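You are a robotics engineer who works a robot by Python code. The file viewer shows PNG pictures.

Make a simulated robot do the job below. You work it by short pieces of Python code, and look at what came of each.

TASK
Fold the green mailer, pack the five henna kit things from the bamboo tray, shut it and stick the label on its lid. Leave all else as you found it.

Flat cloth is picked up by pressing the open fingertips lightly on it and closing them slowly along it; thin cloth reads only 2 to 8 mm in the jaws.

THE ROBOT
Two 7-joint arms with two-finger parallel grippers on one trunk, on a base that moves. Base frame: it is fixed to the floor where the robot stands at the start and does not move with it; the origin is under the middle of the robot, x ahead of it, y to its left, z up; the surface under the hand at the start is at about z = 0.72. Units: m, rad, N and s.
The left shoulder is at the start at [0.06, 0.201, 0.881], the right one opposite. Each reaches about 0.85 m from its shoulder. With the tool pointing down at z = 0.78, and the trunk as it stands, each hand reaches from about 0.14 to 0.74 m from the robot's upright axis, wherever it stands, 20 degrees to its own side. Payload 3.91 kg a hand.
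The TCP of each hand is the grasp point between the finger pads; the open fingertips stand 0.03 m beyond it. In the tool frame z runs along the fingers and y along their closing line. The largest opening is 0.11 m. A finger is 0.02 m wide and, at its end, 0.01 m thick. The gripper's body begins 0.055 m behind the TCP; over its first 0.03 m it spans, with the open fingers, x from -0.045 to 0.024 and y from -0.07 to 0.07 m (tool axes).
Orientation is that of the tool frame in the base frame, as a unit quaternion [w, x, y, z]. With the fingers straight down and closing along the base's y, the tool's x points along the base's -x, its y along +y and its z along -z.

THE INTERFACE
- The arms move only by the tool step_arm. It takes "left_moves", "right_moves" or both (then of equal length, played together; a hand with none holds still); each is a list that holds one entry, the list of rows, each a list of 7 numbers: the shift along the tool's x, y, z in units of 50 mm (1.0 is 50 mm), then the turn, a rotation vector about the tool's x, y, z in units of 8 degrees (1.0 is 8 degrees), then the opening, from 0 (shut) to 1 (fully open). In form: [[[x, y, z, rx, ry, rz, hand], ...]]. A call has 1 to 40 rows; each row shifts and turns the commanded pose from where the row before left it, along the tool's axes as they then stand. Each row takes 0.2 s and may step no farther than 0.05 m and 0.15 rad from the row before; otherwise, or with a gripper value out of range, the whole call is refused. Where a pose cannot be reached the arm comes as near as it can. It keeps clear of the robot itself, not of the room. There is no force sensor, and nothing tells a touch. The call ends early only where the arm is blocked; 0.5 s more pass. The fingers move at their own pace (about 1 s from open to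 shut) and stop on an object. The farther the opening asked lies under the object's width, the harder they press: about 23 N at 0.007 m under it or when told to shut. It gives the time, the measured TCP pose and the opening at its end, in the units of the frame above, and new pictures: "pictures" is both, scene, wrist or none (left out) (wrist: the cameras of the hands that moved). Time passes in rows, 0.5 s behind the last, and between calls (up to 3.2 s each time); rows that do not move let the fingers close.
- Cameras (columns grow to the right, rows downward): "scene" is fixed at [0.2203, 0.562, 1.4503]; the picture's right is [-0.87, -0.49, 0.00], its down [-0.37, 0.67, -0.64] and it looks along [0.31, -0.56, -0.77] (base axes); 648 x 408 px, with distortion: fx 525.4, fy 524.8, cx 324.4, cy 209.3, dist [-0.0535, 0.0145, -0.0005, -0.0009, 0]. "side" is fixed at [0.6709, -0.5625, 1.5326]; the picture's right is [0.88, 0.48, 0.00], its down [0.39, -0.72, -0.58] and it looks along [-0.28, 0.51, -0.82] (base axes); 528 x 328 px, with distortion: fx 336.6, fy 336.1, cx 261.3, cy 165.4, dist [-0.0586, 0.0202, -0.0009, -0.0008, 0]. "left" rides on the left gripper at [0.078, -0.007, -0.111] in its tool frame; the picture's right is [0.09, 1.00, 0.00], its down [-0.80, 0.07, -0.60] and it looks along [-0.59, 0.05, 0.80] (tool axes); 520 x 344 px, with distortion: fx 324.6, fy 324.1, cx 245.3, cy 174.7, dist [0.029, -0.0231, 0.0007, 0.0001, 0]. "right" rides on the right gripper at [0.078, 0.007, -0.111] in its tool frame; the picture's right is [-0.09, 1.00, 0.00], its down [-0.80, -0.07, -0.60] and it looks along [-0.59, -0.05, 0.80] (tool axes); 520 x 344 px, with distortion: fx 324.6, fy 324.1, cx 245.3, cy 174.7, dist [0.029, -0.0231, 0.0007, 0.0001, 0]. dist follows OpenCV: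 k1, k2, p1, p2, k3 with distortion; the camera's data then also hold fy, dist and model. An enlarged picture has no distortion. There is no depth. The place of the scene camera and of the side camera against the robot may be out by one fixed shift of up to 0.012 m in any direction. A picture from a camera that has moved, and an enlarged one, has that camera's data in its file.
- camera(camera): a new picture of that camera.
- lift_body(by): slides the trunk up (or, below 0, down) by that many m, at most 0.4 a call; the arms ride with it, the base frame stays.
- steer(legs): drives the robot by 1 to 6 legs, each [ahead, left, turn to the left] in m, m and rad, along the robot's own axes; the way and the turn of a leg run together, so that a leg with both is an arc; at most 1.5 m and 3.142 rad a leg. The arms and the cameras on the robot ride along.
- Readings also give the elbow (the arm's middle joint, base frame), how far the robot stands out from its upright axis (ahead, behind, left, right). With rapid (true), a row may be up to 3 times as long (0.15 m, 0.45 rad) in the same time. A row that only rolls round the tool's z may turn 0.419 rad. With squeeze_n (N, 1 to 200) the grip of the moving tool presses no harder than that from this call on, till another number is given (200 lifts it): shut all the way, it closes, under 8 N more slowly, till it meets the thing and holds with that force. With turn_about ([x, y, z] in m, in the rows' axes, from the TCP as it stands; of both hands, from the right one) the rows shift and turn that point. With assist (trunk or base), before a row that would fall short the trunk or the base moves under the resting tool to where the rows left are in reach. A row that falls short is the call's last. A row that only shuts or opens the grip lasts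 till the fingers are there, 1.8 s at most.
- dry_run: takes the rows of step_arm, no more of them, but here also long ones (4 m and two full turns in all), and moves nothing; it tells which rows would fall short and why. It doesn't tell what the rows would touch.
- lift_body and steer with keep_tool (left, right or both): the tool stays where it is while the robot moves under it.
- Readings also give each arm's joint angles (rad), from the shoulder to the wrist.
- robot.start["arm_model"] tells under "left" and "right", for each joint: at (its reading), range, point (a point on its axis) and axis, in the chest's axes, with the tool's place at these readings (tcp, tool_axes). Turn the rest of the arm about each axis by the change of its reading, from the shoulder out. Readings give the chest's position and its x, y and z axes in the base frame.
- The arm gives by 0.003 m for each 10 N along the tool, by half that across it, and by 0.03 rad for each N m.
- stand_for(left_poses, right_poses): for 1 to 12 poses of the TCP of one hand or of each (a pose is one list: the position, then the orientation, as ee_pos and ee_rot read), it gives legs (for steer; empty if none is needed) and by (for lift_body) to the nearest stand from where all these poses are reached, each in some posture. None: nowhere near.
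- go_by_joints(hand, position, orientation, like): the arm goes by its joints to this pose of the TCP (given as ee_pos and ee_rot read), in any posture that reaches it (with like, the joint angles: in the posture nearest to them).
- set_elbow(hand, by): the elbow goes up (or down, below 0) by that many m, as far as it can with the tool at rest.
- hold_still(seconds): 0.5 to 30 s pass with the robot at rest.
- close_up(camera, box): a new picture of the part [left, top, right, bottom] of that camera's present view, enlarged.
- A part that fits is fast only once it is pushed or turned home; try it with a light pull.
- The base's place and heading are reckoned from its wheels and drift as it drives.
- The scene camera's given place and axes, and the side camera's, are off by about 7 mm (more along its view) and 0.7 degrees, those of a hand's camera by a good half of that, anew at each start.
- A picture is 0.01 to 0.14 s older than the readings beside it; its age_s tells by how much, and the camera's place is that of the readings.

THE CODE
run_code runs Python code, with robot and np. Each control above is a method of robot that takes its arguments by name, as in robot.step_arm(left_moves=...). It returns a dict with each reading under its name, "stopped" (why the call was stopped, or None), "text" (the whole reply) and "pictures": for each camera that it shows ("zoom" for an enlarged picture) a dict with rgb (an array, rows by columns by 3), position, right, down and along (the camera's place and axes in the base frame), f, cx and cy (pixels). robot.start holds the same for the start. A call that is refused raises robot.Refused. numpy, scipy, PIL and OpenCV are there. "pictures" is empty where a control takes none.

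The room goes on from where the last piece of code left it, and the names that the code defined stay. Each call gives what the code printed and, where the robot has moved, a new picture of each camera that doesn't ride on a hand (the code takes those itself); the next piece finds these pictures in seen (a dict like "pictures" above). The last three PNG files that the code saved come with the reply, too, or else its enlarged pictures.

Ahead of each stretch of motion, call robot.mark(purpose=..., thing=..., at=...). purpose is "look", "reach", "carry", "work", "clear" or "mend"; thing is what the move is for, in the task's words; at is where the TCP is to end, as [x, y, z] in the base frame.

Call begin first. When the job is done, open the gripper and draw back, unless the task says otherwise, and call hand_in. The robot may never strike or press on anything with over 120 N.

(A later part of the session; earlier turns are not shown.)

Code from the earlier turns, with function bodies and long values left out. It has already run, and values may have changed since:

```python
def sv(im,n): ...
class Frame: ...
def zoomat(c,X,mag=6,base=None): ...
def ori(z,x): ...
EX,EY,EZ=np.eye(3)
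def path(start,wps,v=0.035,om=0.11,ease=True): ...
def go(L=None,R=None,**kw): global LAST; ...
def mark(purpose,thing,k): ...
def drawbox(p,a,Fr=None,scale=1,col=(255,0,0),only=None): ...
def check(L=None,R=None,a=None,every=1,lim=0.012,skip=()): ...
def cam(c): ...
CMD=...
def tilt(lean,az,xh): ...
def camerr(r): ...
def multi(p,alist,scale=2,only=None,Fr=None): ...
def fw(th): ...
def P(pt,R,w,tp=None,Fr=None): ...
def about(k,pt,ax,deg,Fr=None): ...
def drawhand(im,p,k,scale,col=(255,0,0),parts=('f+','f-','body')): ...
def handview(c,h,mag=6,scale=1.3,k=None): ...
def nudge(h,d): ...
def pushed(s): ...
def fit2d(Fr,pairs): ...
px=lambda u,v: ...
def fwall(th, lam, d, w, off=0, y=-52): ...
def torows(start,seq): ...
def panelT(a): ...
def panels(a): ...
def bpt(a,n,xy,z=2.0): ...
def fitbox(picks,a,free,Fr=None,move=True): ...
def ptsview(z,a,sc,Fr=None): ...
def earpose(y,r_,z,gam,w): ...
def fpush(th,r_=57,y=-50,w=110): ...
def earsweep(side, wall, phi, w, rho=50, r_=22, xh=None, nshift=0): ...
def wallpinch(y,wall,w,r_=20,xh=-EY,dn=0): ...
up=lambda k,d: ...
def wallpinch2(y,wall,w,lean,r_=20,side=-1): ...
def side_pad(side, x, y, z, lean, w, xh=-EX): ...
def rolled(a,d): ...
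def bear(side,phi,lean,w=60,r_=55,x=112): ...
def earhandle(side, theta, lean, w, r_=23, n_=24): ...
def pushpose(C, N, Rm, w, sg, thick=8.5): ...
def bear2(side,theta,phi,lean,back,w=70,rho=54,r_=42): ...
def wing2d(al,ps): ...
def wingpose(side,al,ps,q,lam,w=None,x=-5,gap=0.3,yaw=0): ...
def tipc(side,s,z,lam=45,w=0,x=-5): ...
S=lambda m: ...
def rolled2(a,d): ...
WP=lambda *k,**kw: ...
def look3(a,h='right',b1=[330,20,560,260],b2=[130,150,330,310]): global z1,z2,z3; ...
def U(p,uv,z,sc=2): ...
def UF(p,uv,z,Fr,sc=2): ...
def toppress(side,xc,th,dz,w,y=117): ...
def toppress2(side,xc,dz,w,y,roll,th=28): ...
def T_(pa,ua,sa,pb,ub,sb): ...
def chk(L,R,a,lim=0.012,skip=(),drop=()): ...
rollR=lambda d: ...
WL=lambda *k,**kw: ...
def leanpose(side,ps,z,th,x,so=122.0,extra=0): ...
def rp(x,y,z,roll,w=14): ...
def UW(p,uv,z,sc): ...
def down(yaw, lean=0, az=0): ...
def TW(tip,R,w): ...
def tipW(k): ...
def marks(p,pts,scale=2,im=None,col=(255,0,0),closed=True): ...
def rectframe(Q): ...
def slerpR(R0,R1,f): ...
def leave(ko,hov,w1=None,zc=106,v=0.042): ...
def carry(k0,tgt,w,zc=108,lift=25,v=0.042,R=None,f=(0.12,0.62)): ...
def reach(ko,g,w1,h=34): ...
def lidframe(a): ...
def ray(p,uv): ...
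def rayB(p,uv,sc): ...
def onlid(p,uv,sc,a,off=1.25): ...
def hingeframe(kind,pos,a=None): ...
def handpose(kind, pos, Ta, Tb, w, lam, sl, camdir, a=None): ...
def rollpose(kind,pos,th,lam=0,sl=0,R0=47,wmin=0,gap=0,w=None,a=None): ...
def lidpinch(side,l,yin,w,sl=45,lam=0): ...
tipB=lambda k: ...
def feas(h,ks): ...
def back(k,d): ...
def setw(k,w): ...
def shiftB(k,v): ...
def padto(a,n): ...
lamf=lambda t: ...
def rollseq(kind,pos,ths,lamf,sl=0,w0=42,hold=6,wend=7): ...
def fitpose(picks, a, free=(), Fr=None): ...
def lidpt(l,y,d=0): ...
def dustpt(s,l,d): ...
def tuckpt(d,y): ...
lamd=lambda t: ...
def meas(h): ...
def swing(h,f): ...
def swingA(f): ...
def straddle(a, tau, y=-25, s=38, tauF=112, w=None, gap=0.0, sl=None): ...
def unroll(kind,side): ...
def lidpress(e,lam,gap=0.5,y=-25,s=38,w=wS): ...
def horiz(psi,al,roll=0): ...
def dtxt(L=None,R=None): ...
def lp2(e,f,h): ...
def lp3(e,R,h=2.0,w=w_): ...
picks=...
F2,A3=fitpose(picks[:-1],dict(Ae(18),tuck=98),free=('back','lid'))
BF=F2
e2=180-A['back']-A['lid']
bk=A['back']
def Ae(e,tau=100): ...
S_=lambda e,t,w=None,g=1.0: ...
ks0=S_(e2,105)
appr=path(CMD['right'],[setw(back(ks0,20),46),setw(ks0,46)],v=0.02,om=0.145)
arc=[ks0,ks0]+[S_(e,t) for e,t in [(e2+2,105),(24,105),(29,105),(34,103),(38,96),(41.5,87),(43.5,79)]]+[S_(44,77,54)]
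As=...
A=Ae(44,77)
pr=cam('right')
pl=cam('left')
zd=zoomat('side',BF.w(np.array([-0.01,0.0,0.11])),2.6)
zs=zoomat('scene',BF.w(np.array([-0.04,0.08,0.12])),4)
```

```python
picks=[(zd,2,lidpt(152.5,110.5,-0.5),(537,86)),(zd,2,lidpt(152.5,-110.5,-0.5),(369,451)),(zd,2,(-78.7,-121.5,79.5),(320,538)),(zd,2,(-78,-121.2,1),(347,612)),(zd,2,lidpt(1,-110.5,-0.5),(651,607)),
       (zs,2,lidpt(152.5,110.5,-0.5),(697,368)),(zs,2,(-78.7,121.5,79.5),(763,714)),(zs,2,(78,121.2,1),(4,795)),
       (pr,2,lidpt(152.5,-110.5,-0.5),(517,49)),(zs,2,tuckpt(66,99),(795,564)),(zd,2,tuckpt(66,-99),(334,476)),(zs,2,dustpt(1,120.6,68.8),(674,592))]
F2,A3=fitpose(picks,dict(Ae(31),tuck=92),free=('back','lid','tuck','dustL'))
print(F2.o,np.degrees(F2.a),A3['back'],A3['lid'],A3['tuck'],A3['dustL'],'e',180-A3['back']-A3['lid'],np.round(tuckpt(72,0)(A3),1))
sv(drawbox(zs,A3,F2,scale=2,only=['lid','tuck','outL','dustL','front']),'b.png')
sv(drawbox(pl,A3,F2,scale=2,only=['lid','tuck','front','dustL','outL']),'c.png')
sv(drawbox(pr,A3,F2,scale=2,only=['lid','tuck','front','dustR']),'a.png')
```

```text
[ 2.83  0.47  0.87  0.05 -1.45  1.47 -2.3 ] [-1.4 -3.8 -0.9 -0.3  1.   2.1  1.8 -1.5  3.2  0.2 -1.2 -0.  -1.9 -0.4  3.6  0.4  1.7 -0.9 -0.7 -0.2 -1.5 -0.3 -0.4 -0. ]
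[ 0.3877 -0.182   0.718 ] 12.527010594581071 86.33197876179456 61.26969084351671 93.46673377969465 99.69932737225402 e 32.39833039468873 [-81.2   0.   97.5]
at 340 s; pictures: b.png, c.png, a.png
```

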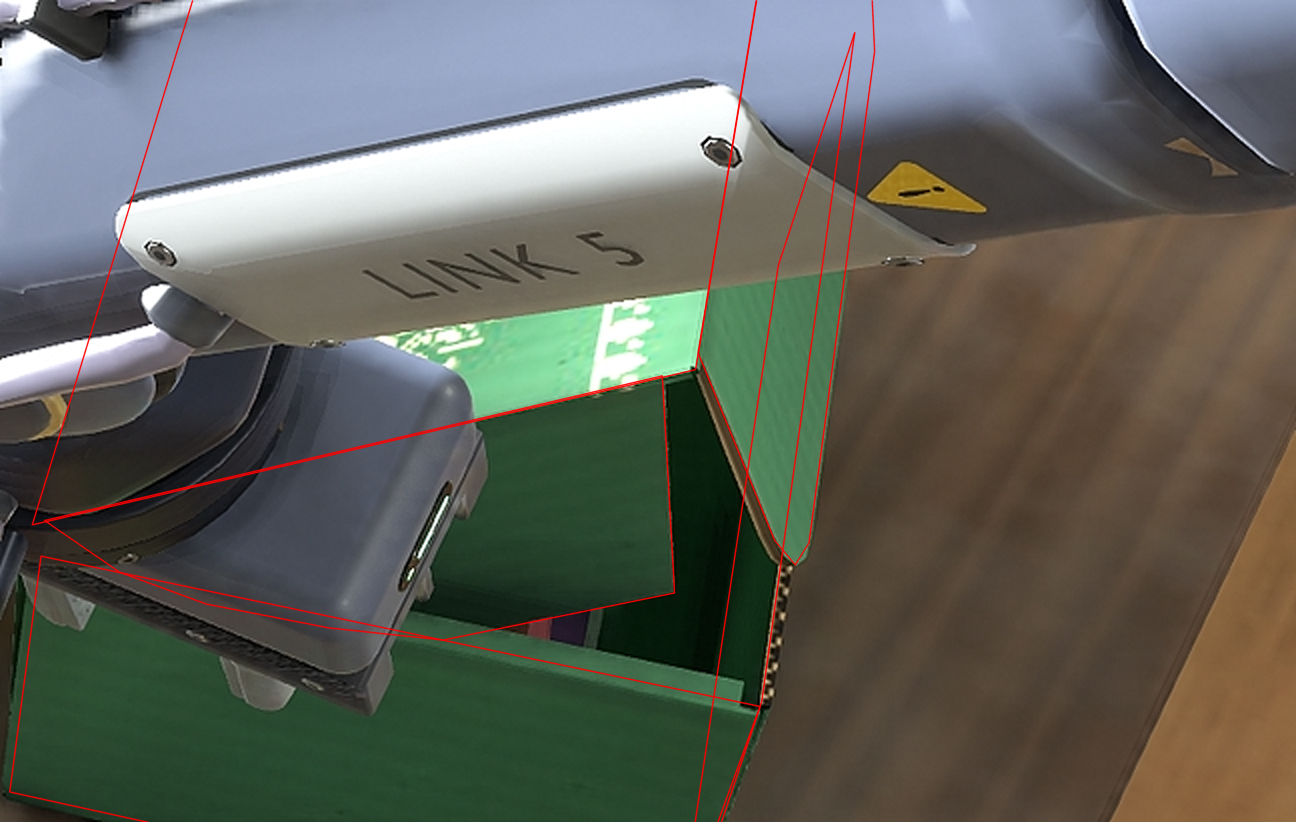

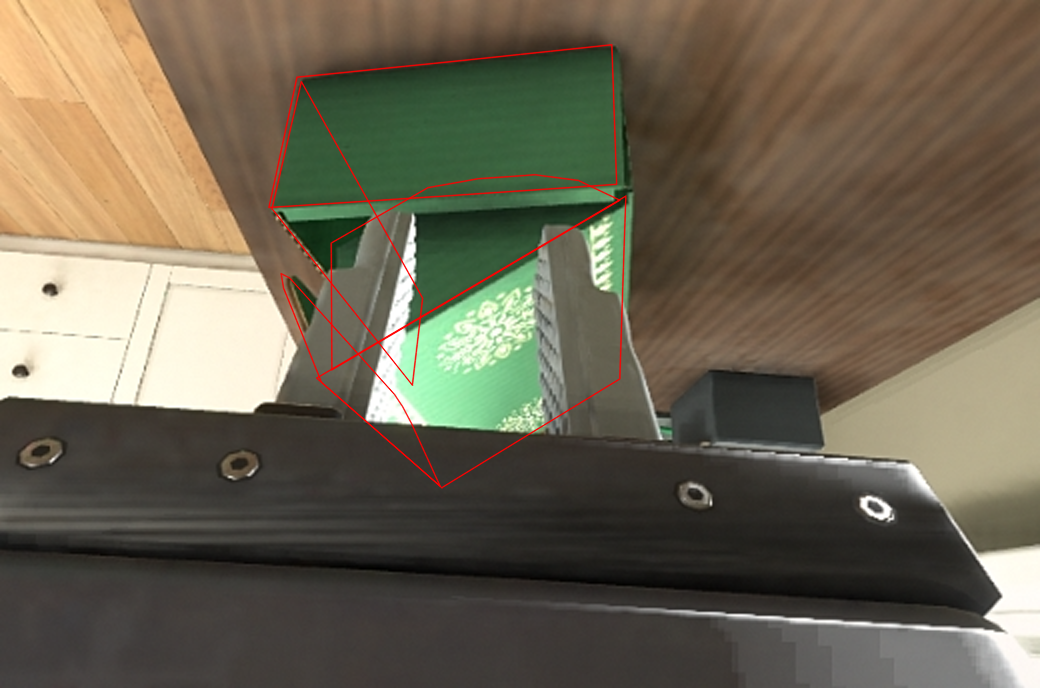

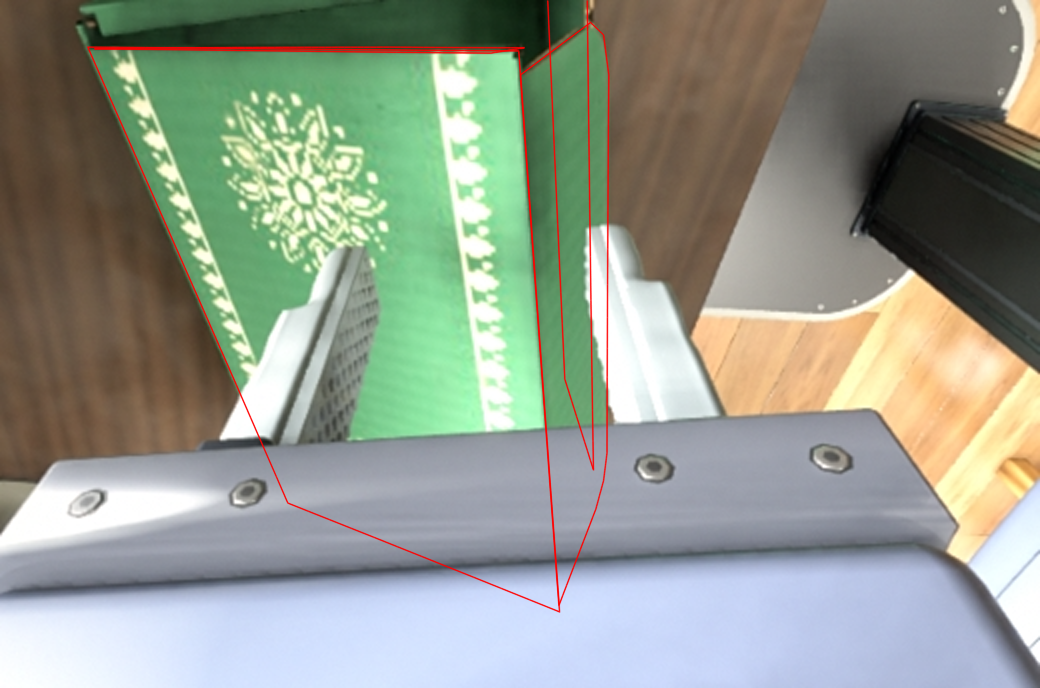

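```python
BF=F2; A=A3
robot.hold_still(seconds=8)
zs2=zoomat('scene',Frame(0.3849,-0.1825,11.652).w(np.array([-0.04,0.08,0.12])),4)
sv(drawbox(zs2,A,scale=2,only=['lid','tuck','outL','dustL','front']),'b.png')
```

```text
at 348 s; pictures: scene, side, b.png
```

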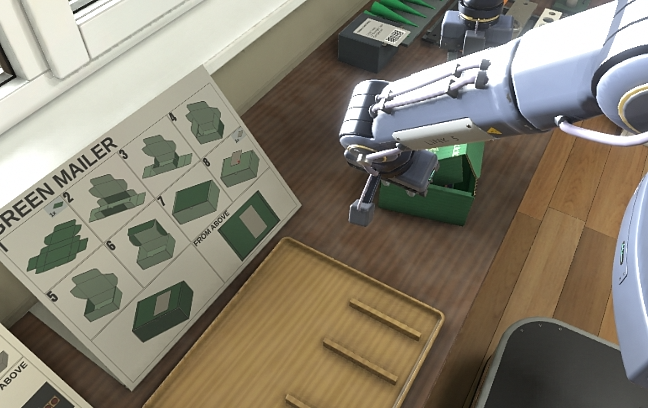

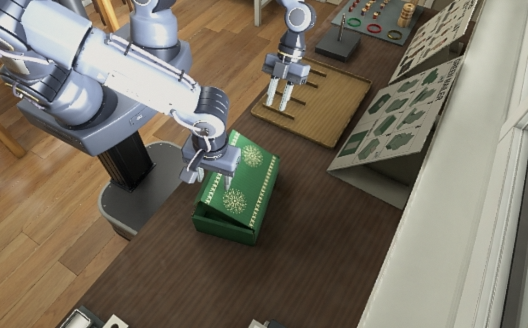

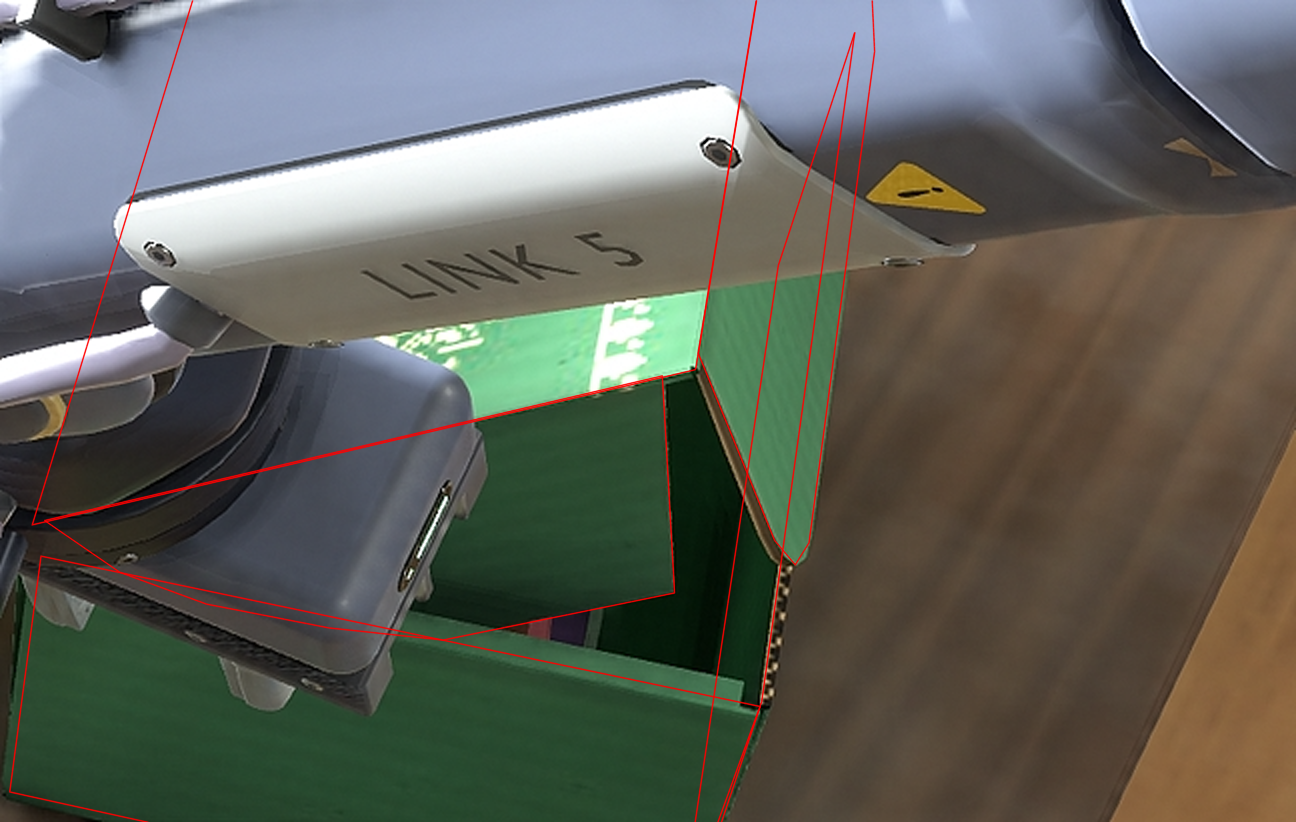

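```python
A0=dict(A); tau0=A['tuck']
def tuckpinch(tau,w,off=0,yin=84,d=44,a=None):
    H,u,n=lidframe(a or A0); t=np.radians(tau); dr=np.cos(t)*u+np.sin(t)*n; nt=np.sin(t)*u-np.cos(t)*n
    return P(H+152*u+d*dr+off*nt+yin*EY,ori(-EY,-dr),w)
kTp=tuckpinch(tau0,24,4.5); kTa=tuckpinch(tau0,24,4.5,yin=128)
print(tipB(CMD['left']),tipB(kTa),tipB(kTp))
Lp=path(CMD['left'],[back(kTa,25),kTa],v=0.035,om=0.148)
kRw=setw(P((42,-45,205),BF.R.T@S_(32,97)[1],56),56)
Rp=padto(path(CMD['right'],[up(CMD['right'],14),kRw],v=0.02),len(Lp))
for k,k2 in zip(Lp,Rp): print(tipB(k),tipB(k2))
check(Lp,Rp,A,1,0.03); print(dtxt(Lp,Rp))
taus=list(np.linspace(tau0,-80,22))
Lb=[tuckpinch(t,0) for t in taus]
check(Lp+[kTp]+Lb,padto(Rp,len(Lp)+23),[A]*(len(Lp)+1)+[dict(A,tuck=t) for t in taus],1,0.02); print(dtxt(Lp+[kTp]+Lb,padto(Rp,len(Lp)+23)))
```

```text
[ 39.  213.2 165. ] [-71.6 128.  124.2] [-71.6  84.  124.2]
[ 36.3 213.6 163.3] [-32.1 -61.3 182.9]
[ 33.4 213.9 161.3] [-19.7 -58.6 191.1]
[ 30.3 214.  159.1] [  3.5 -53.5 197.8]
[ 27.  213.8 156.8] [ 27.5 -48.2 202.8]
[ 23.6 213.4 154.5] [ 42. -45. 205.]
[ 19.9 212.7 152.2] [ 42. -45. 205.]
[ 15.9 211.7 150. ] [ 42. -45. 205.]
[ 11.6 210.5 147.9] [ 42. -45. 205.]
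[  7.  209.  145.8] [ 42. -45. 205.]
[  2.1 207.2 144. ] [ 42. -45. 205.]
[ -3.1 205.3 142.2] [ 42. -45. 205.]
[ -8.6 203.1 140.5] [ 42. -45. 205.]
[-14.4 200.7 138.8] [ 42. -45. 205.]
[-20.4 198.2 137.2] [ 42. -45. 205.]
[-26.4 195.4 135.6] [ 42. -45. 205.]
[-32.5 192.5 134.1] [ 42. -45. 205.]
[-38.5 189.4 132.5] [ 42. -45. 205.]
[-44.4 186.  130.9] [ 42. -45. 205.]
[-49.9 182.4 129.5] [ 42. -45. 205.]
[-55.1 178.5 128. ] [ 42. -45. 205.]
[-59.7 174.2 126.8] [ 42. -45. 205.]
[-63.8 169.6 125.7] [ 42. -45. 205.]
[-67.2 164.5 124.9] [ 42. -45. 205.]
[-69.8 158.9 124.4] [ 42. -45. 205.]
[-71.6 152.8 124.2] [ 42. -45. 205.]
[-71.6 128.  124.2] [ 42. -45. 205.]
rows 26 joint margin {'left': [np.float64(0.0), 7, 15], 'right': [np.float64(0.98), 4, 25]} end q {'left': [1.59, 2.06, 1.31, 1.98, -1.29, 0.87, -3.0], 'right': [-0.12, 0.65, 0.07, 1.68, -0.62, 0.65, -1.21]}
  near: left/IK -279.5@24, left/f-/dustL 25.3@25, left/f-/tuck 25.6@25, left/f-/outL 26.3@25, left/f-/spL 26.6@25, right/f+/lid 28.8@0, right/f+/tuck 28.9@0, left/f-/inL 29.2@25, left/f+/tuck 29.5@25
dry 26 rows: every row is in reach

rows 49 joint margin {'left': [np.float64(0.0), 7, 15], 'right': [np.float64(0.98), 4, 48]} end q {'left': [1.02, 1.63, 1.12, 1.9, -0.14, 0.37, -1.48], 'right': [-0.12, 0.65, 0.07, 1.68, -0.62, 0.65, -1.21]}
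  near: left/IK -279.5@24, left/F-/dustL -0.2@26, left/f-/tuck -0.0@35, left/f+/tuck -0.0@29, left/F-/tuck -0.0@35, left/F+/tuck -0.0@29, left/f-/dustL 0.2@26, right/F+/tuck 8.5@48, left/F+/dustL 16.0@27, left/f+/dustL 16.3@27
dry 49 rows: left hand would fall short: row 9, 10, 11, 12, 13, 14, 15, 16, 17 (row 9: joint 2, 7 at its end (1 is at the shoulder); short by 0.012 m and 0.227 rad; another posture of the arm reaches the last pose; with assist the robot looks for a place from which the rows are in reach)
at 348 s; pictures: scene, side
```

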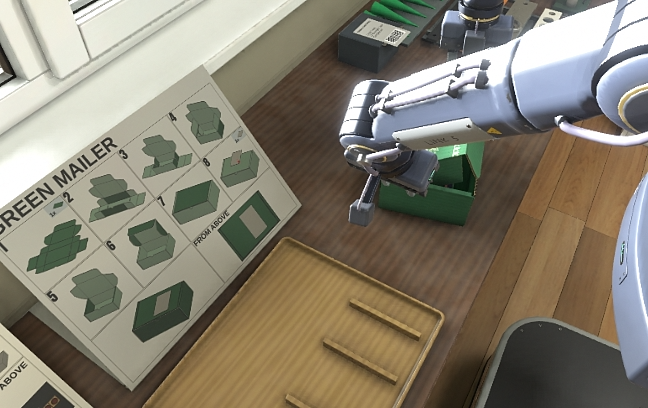

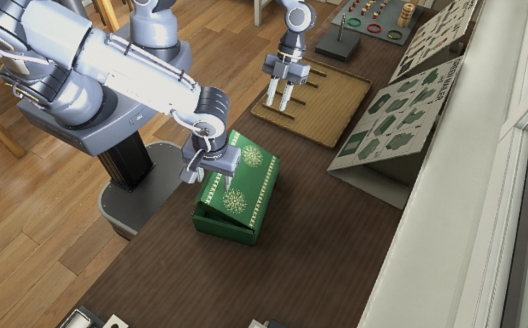

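```python
def tuckpinch(tau,w,off=0,yin=83,d=49,sl=16,a=None):
    H,u,n=lidframe(a or A0); t=np.radians(tau); dr=np.cos(t)*u+np.sin(t)*n; nt=np.sin(t)*u-np.cos(t)*n; s=np.radians(sl)
    return P(H+152*u+d*dr+off*nt+yin*EY,ori(-EY*np.cos(s)+dr*np.sin(s),dr),w)
kTp=tuckpinch(tau0,24,5); kTa=back(kTp,45)
print(tipB(CMD['left']),tipB(kTa),tipB(kTp))
Lp=path(CMD['left'],[back(kTa,22),kTa],v=0.035,om=0.148)
kRw=P((58,-45,205),BF.R.T@S_(32,97)[1],56)
Rp=path(CMD['right'],[up(CMD['right'],14),kRw],v=0.02); n=max(len(Lp),len(Rp)); Rp=padto(Rp,n); Lp=padto(Lp,n)
for k,k2 in zip(Lp,Rp): print(tipB(k),tipB(k2))
check(Lp,Rp,A,1,0.04); print(dtxt(Lp,Rp))
taus=list(np.linspace(tau0,-80,22))
Lb=[tuckpinch(t,0) for t in taus]
check(Lp+[kTp]+Lb,padto(Rp,len(Lp)+23),[A]*(len(Lp)+1)+[dict(A,tuck=t) for t in taus],1,0.04); print(dtxt(Lp+[kTp]+Lb,padto(Rp,len(Lp)+23)))
```

```text
[ 39.  213.2 165. ] [-68.4 126.3 130.9] [-74.4  83.  120.1]
[ 31.2 212.4 164.1] [-31.5 -61.2 184. ]
[ 20.7 210.  162.7] [-15.1 -58.3 192.1]
[  8.3 206.1 160.8] [ 12.8 -53.2 198.5]
[ -5.1 201.  158.5] [ 40.9 -48.1 203. ]
[-18.6 194.8 156. ] [ 58. -45. 205.]
[-31.6 187.6 153.1] [ 58. -45. 205.]
[-43.3 179.4 149.7] [ 58. -45. 205.]
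[-53.2 170.2 145.9] [ 58. -45. 205.]
[-60.7 159.8 141.5] [ 58. -45. 205.]
[-65.3 148.1 136.5] [ 58. -45. 205.]
[-68.4 126.3 130.9] [ 58. -45. 205.]
rows 11 joint margin {'left': [np.float64(0.72), 4, 9], 'right': [np.float64(0.98), 6, 0]} end q {'left': [0.73, 1.19, 0.57, 1.92, 0.75, 0.59, -2.12], 'right': [-0.11, 0.68, 0.08, 1.61, -0.61, 0.68, -1.22]}
  near: left/f+/dustL 19.7@10, left/f+/tuck 21.5@10, left/f-/tuck 26.5@10, right/f+/lid 29.5@0, right/f+/tuck 29.5@0, left/f+/lid 29.7@10, left/f+/spL 33.6@10, left/f+/outL 33.8@10, left/f-/lid 34.9@10, left/f-/dustL 35.4@10, left/F+/dustL 35.6@10, left/f+/inL 36.0@10, left/F+/lid 37.7@10, left/F+/tuck 37.8@10, left/f+/feL 38.5@10
dry 11 rows: every row is in reach

rows 34 joint margin {'left': [np.float64(0.72), 4, 9], 'right': [np.float64(0.98), 6, 0]} end q {'left': [0.52, 1.29, 0.38, 1.87, 1.46, 1.13, 0.33], 'right': [-0.11, 0.68, 0.08, 1.61, -0.61, 0.68, -1.22]}
  near: left/F+/dustL -2.8@11, left/f-/tuck -0.0@17, left/f+/tuck -0.0@20, left/F+/tuck -0.0@20, left/F-/tuck -0.0@17, left/f+/dustL 2.5@11, left/F-/dustL 15.5@12, left/f-/dustL 17.2@12, right/F+/tuck 23.8@33, left/F+/inL 24.2@11, left/F+/spL 24.2@11, left/F+/outL 25.8@11, left/f+/inL 27.4@11, left/f+/spL 27.4@11, left/F+/lid 27.9@11, left/f+/front 28.9@11, left/F+/feL 29.0@11, left/F-/lid 29.2@14, right/f+/lid 29.5@0, right/f+/tuck 29.5@0, left/f+/lid 29.7@10, left/f+/outL 29.8@11, left/f-/front 31.1@12, left/F+/front 32.1@13, left/f+/feL 32.2@11, left/f-/lid 34.2@14, left/F-/inL 34.6@12, left/F-/spL 34.7@12, left/f-/inL 35.1@12, left/f-/spL 35.1@12, left/F-/front 35.3@12, left/F-/outL 36.0@12, left/f-/outL 37.1@12, left/F-/feL 38.6@12, left/f-/feL 39.2@12, right/body/tuck 39.8@32
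dry 34 rows: every row is in reach
at 348 s; pictures: scene, side
```

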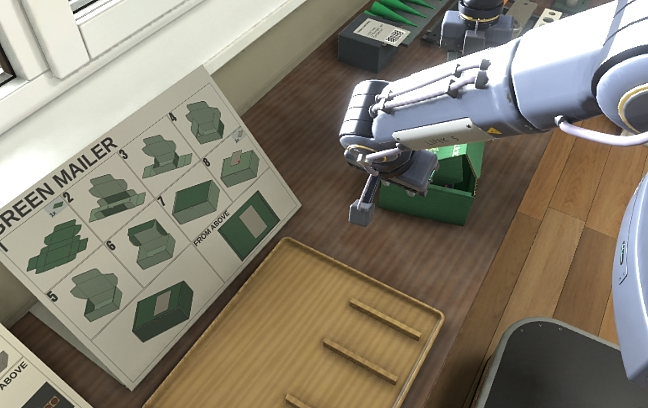

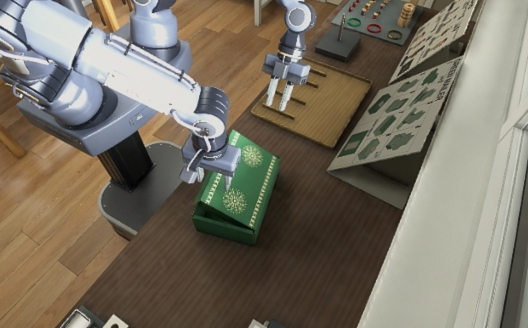

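```python
import functools
tuckpinch=functools.partial(tuckpinch,yin=86.5,d=50)
kTp=tuckpinch(tau0,24,5.5); kTa=back(kTp,34)
Lp=path(CMD['left'],[back(kTa,25),kTa],v=0.035,om=0.148); Rp=padto(Rp[:5],len(Lp))
print(chk(Lp+[kTp],Rp+[Rp[-1]],A,0.012))
mark('mend','green mailer: pinch the tuck flap to bend it back',kTp)
r=go(Lp,Rp)
pl=cam('left'); zs=zoomat('scene',BF.w(np.array([-0.05,0.1,0.12])),4)
sv(drawbox(pl,A,scale=2,only=['lid','tuck','front','dustL','outL']),'a.png'); sv(drawbox(zs,A,scale=2,only=['lid','tuck','outL','dustL','front']),'b.png')
```

```text
['left/F+/dustL -0.8@11', 'left/f+/dustL 1.3@11', 'left/F+/tuck 6.5@11', 'left/f+/tuck 6.5@11']
left tip(box mm) [-69.3 119.6 131.2] err mm [ 1.3 -0.9  3.2] err deg [-0.2 -0.2  0.1] w 23.6 q [ 0.68  1.18  0.53  1.93  0.85  0.6  -2.19]
right tip(box mm) [ 58.9 -44.7 206. ] err mm [ 1.5  0.2 -0.4] err deg [ 0.2  0.2 -0. ] w 56.3 q [-0.11  0.68  0.08  1.61 -0.6   0.69 -1.23]
t 351.7 stopped None chest z 1.0701
at 352 s; pictures: scene, side, a.png, b.png
```

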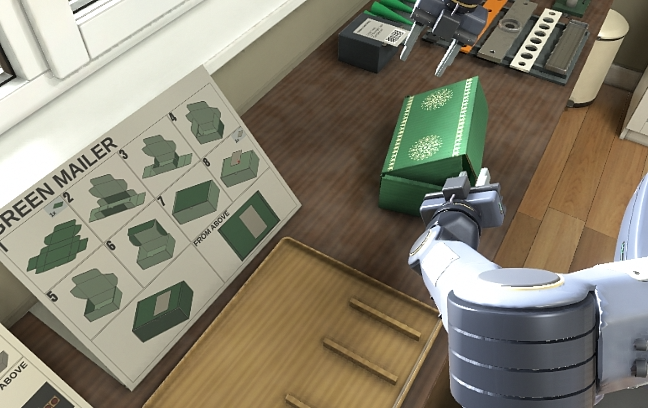

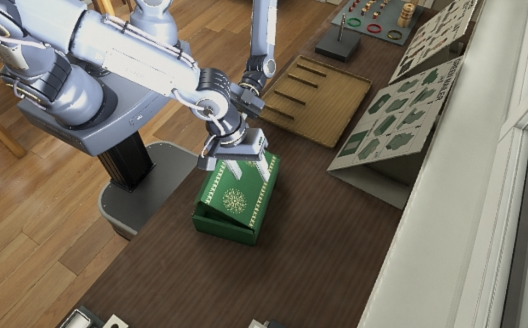

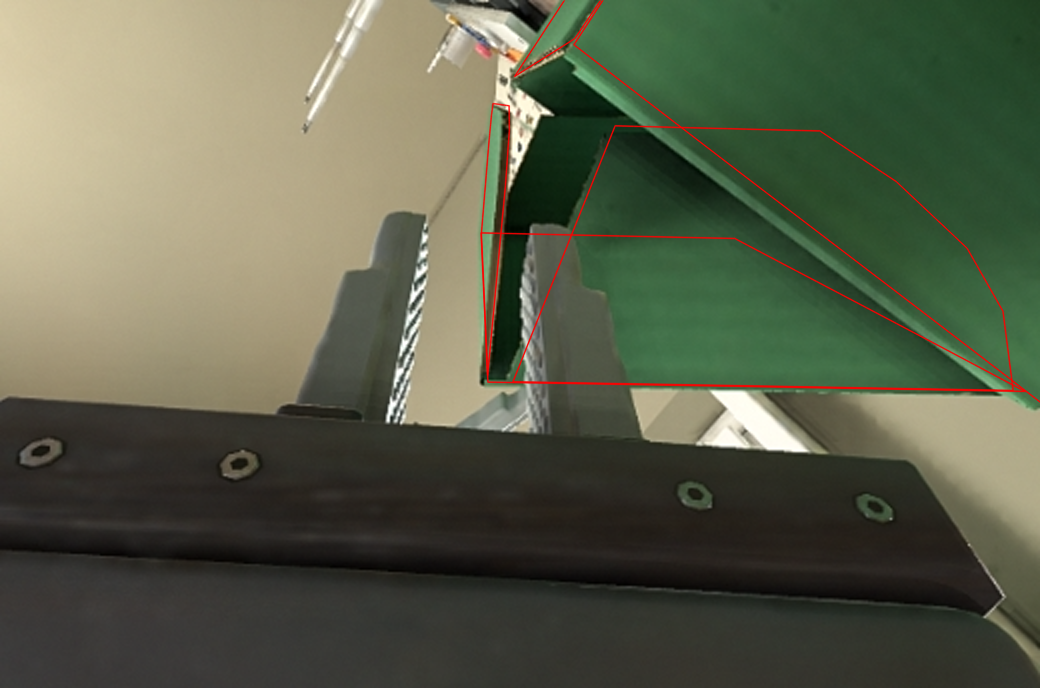

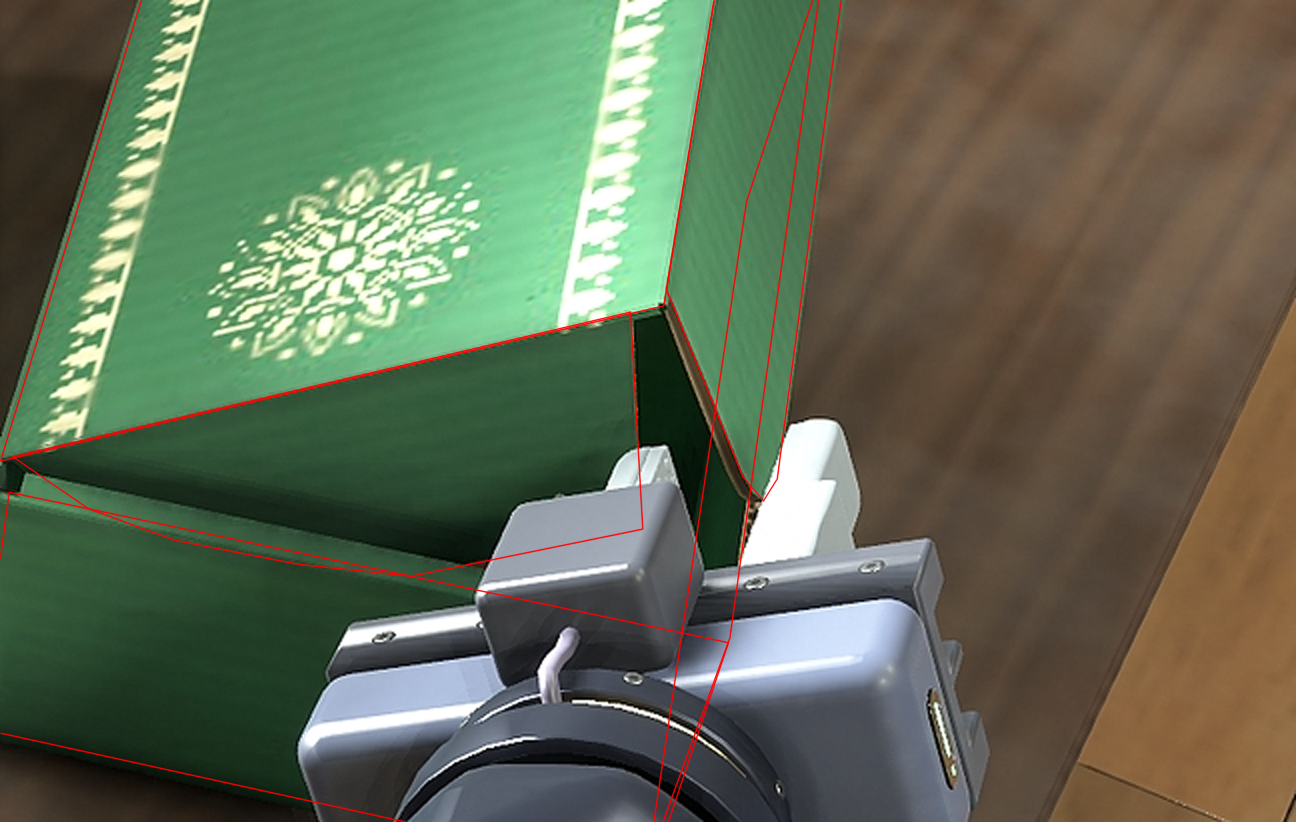

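```python
offL=np.array([0.0012,-0.0005,0.0026])
cL=lambda k:(k[0]-offL,k[1],k[2])
kin=cL(tuckpinch(87.5,24))
Li=path(CMD['left'],[kin],v=0.015)
mark('mend','green mailer: bend the tuck flap back so it will grip the front wall',tuckpinch(-80,0))
r=go(Li+[setw(kin,0)],None)
t1=[85,79,71,62.6,54.2,45.8,37.4,29,20.6,12.2,3.8,-4.6,-13,-21,-27,-30]
r=go([cL(tuckpinch(t,0)) for t in t1],None)
A=dict(A0,tuck=-30)
pl=cam('left'); zs=zoomat('scene',BF.w(np.array([-0.03,0.02,0.13])),2.6); zd=zoomat('side',BF.w(np.array([-0.02,0.0,0.12])),2.4)
sv(drawbox(pl,A,scale=2,only=['lid','tuck','front','dustL','outL']),'a.png'); sv(drawbox(zs,A,scale=2,only=['lid','tuck','outL','dustL']),'b.png'); sv(drawbox(zd,A,scale=2,only=['lid','tuck','outR','back']),'c.png')
```

```text
left tip(box mm) [-75.5  88.7 118.9] err mm [0.3 0.  1.6] err deg [-0.3 -0.1  0. ] w 2.0 q [ 0.62  1.26  0.53  1.88  0.88  0.58 -2.13]
right tip(box mm) [ 58.9 -44.8 206. ] err mm [ 1.5  0.1 -0.4] err deg [ 0.2  0.2 -0. ] w 56.3 q [-0.11  0.68  0.08  1.61 -0.6   0.69 -1.23]
t 353.4 stopped None chest z 1.0701
left tip(box mm) [-68.6  89.  204.3] err mm [2.  0.3 2.5] err deg [ 0.  -0.4 -0.2] w 2.2 q [ 0.48  1.26  0.34  1.84  1.23  1.18 -0.37]
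right tip(box mm) [ 59.  -44.9 205.9] err mm [ 1.5 -0.  -0.5] err deg [ 0.2  0.2 -0. ] w 56.3 q [-0.11  0.68  0.09  1.6  -0.6   0.69 -1.23]
t 357.3 stopped None chest z 1.0682
at 357 s; pictures: scene, side, a.png, b.png, c.png
```

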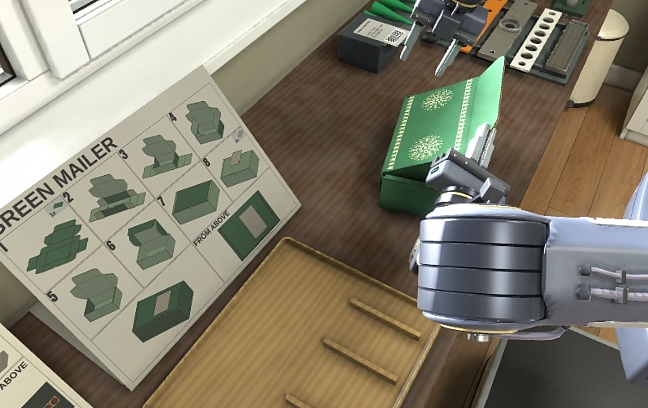

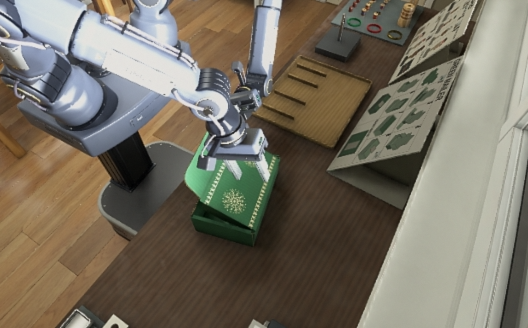

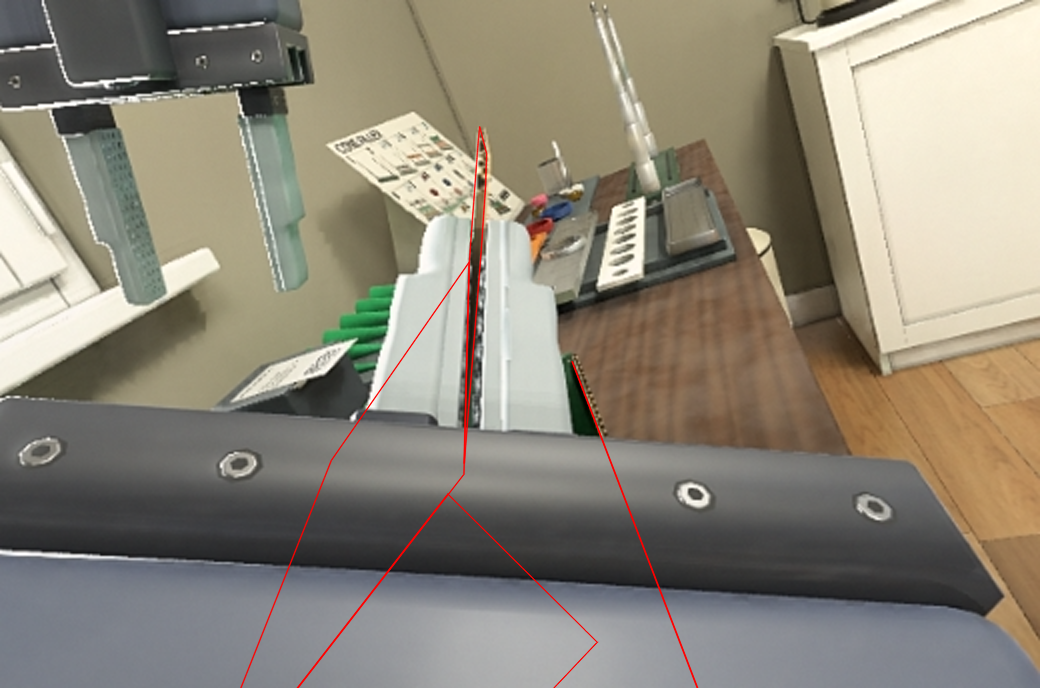

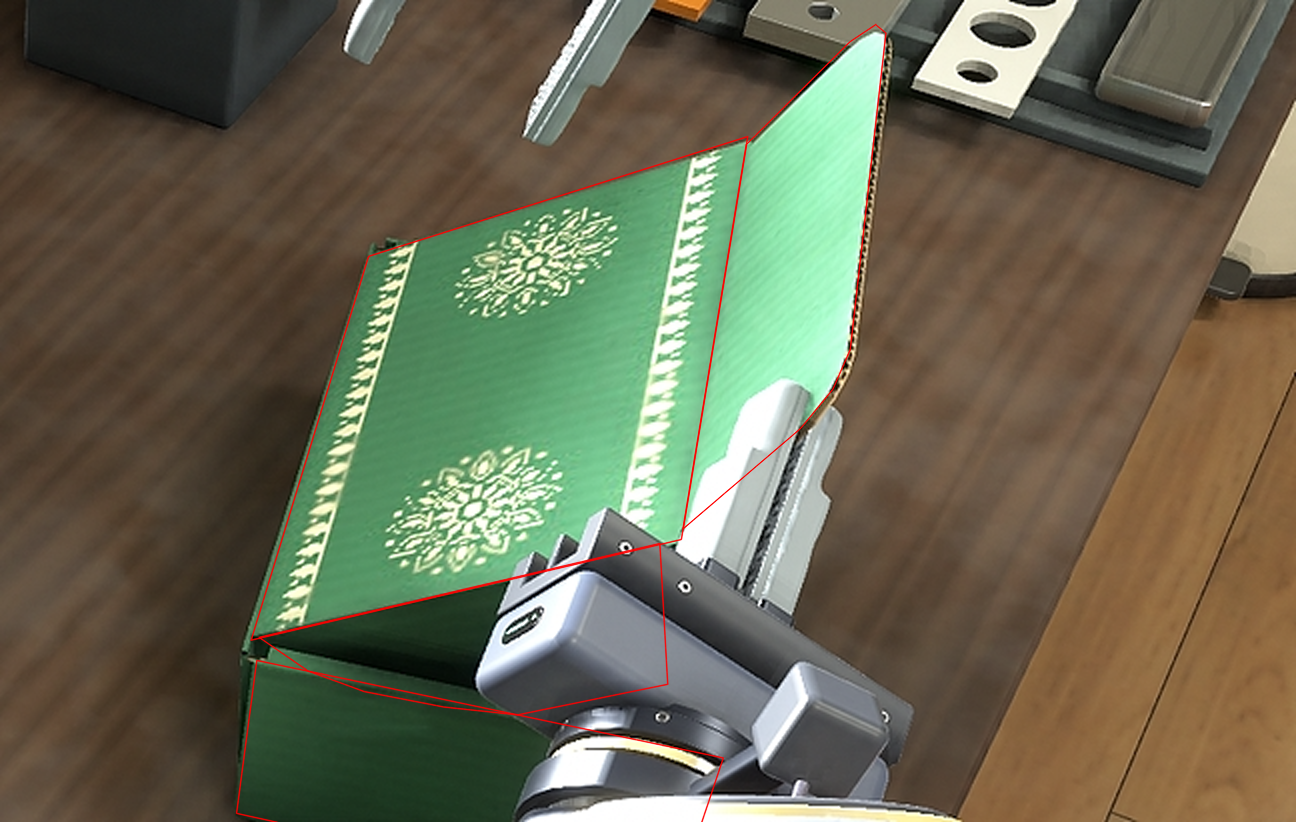

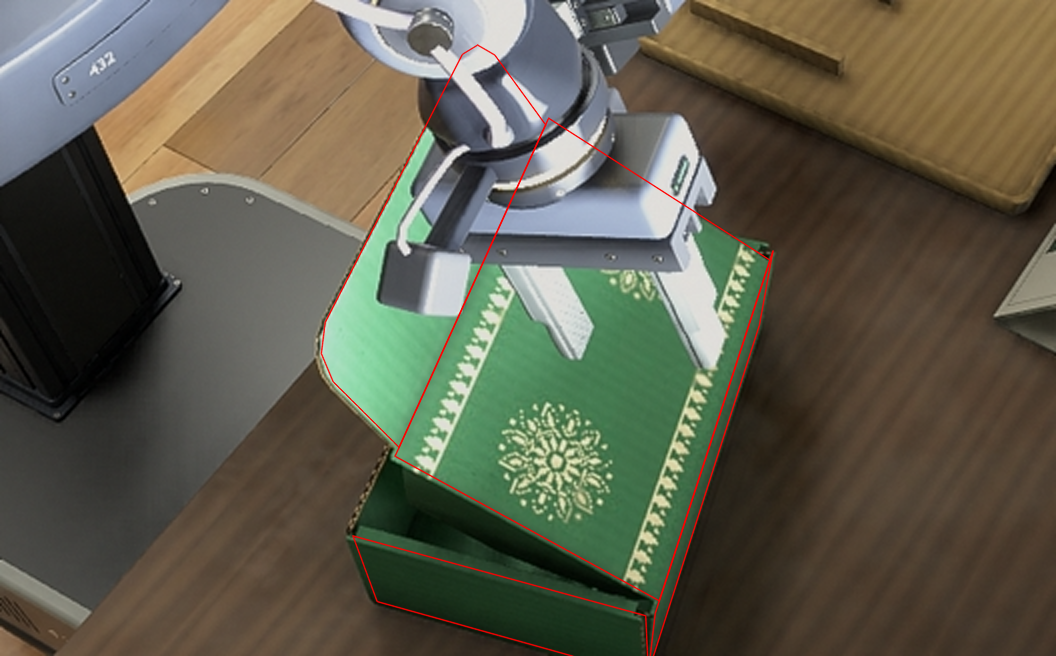

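```python
t2=[-34,-42,-50.4,-58.8,-67,-74,-78.5,-80,-80]
r=go([cL(tuckpinch(t,0)) for t in t2],None)
A=dict(A0,tuck=-80)
zs=zoomat('scene',BF.w(np.array([-0.03,0.02,0.13])),2.6); sv(drawbox(zs,A,scale=2,only=['lid','tuck','outL']),'b.png')
```

```text
left tip(box mm) [-29.8  88.  206.2] err mm [-1.1 -0.7  2.4] err deg [-0.2 -0.3 -0.3] w 2.2 q [0.49 1.26 0.34 1.88 1.48 1.18 0.34]
right tip(box mm) [ 58.9 -44.8 205.9] err mm [ 1.5  0.1 -0.5] err deg [ 0.2  0.2 -0. ] w 56.3 q [-0.11  0.68  0.09  1.6  -0.6   0.69 -1.23]
t 359.3 stopped None chest z 1.0685
at 359 s; pictures: scene, side, b.png
```

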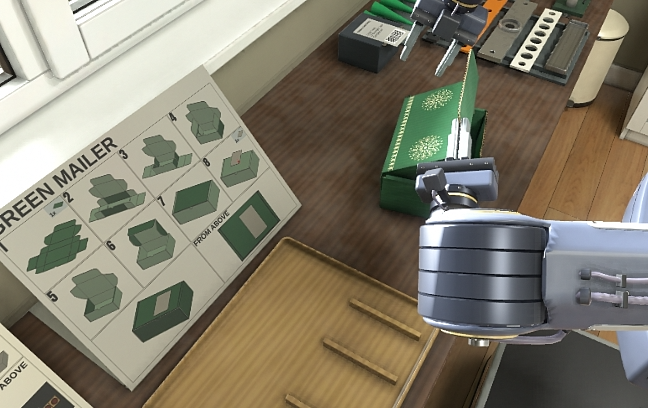

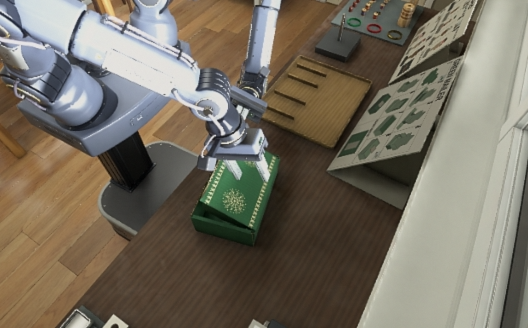

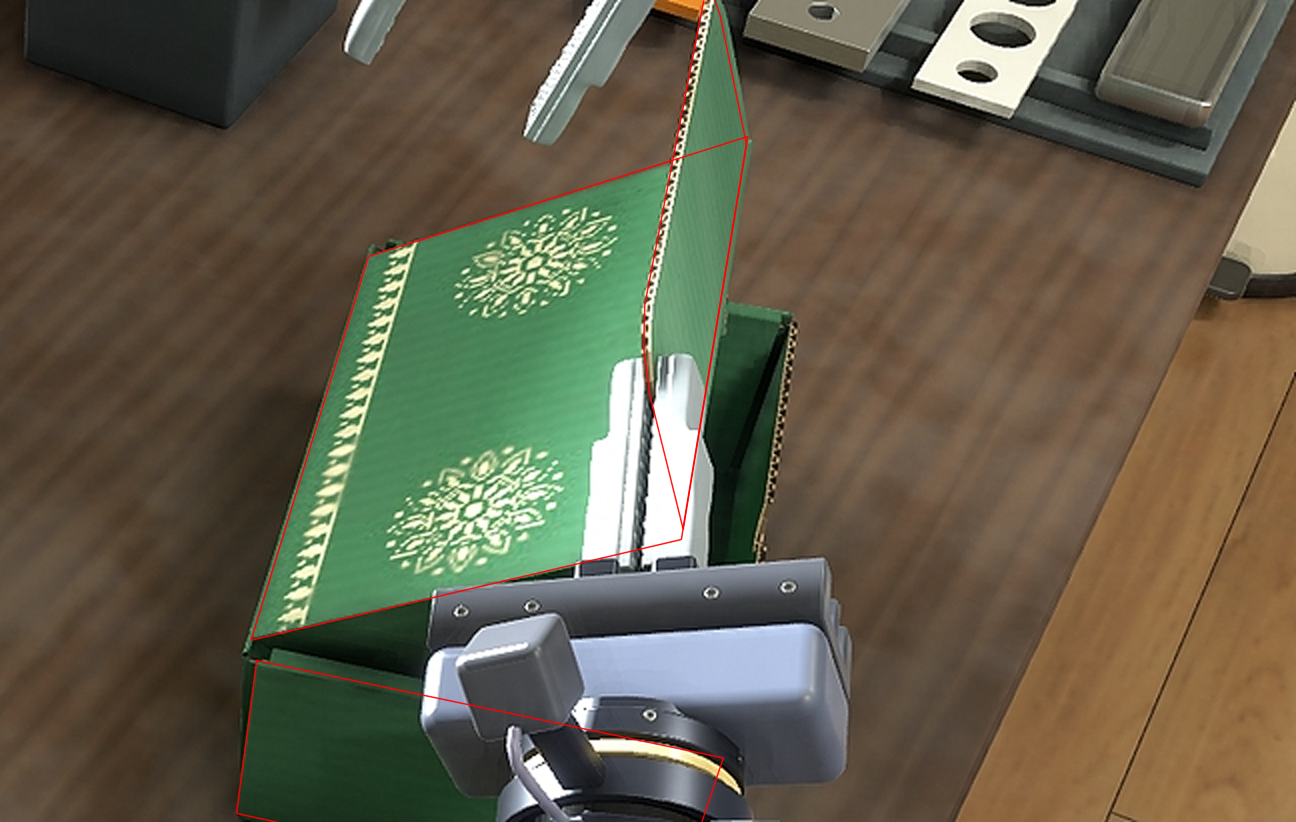

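```python
t3=[-77]+list(np.linspace(-69,84,19))+[89,91]
Lr=[cL(tuckpinch(t,0)) for t in t3]
offR=np.array([0.0008,0.0003,-0.0005]); cR=lambda k:(k[0]-offR,k[1],k[2])
kSt=cR(straddle(A0,87,y=-20,s=38,tauF=87,gap=0.8)); print(tipB(kSt),kSt[2])
Rq=path(CMD['right'],[setw(back(kSt,45),60),setw(back(kSt,15),60)],v=0.03,om=0.12)
Rr=[CMD['right']]*(len(Lr)-len(Rq)+1)+Rq; Lr=padto(Lr,len(Rr))
for k in Rq: print(tipB(k))
As=[dict(A0,tuck=t) for t in padto(t3,len(Rr))]
print(chk(Lr,Rr,As,0.02,drop=('left/f','left/F'))); print(dtxt(Lr,Rr))
r=go(Lr,Rr); A=dict(A0,tuck=91)
pr=cam('right'); pl=cam('left'); zs=zoomat('scene',BF.w(np.array([-0.03,0.02,0.11])),2.6)
sv(drawbox(pr,A,scale=2,only=['lid','tuck','front']),'a.png'); sv(drawbox(zs,A,scale=2,only=['lid','tuck','outL']),'b.png'); sv(drawbox(pl,A,scale=2,only=['lid','tuck','front','dustL','outL']),'c.png')
```

```text
[-42.1 -20.1 136.6] 0.05740295556128034
[ 31.4 -39.2 203.1]
[ -5.8 -30.9 198.1]
[-38.4 -23.4 190.2]
[-51.2 -20.1 179.8]
[-45.2 -20.1 151.3]
['right/f-/lid 15.5@22', 'right/f+/tuck 17.3@22']
dry 23 rows: every row is in reach

left tip(box mm) [-73.1  88.5 117.8] err mm [ 0.3 -0.2  2.1] err deg [ 0.   0.2 -0.3] w 2.2 q [ 0.62  1.26  0.54  1.88  0.88  0.56 -2.18]
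right tip(box mm) [-45.6 -19.  151.2] err mm [-0.1  1.2 -1.5] err deg [-0.1  0.1 -0.1] w 60.4 q [-0.2   0.63 -0.01  1.96 -0.71  0.52 -1.02]
t 364.3 stopped None chest z 1.0677
at 364 s; pictures: scene, side, a.png, b.png, c.png
```

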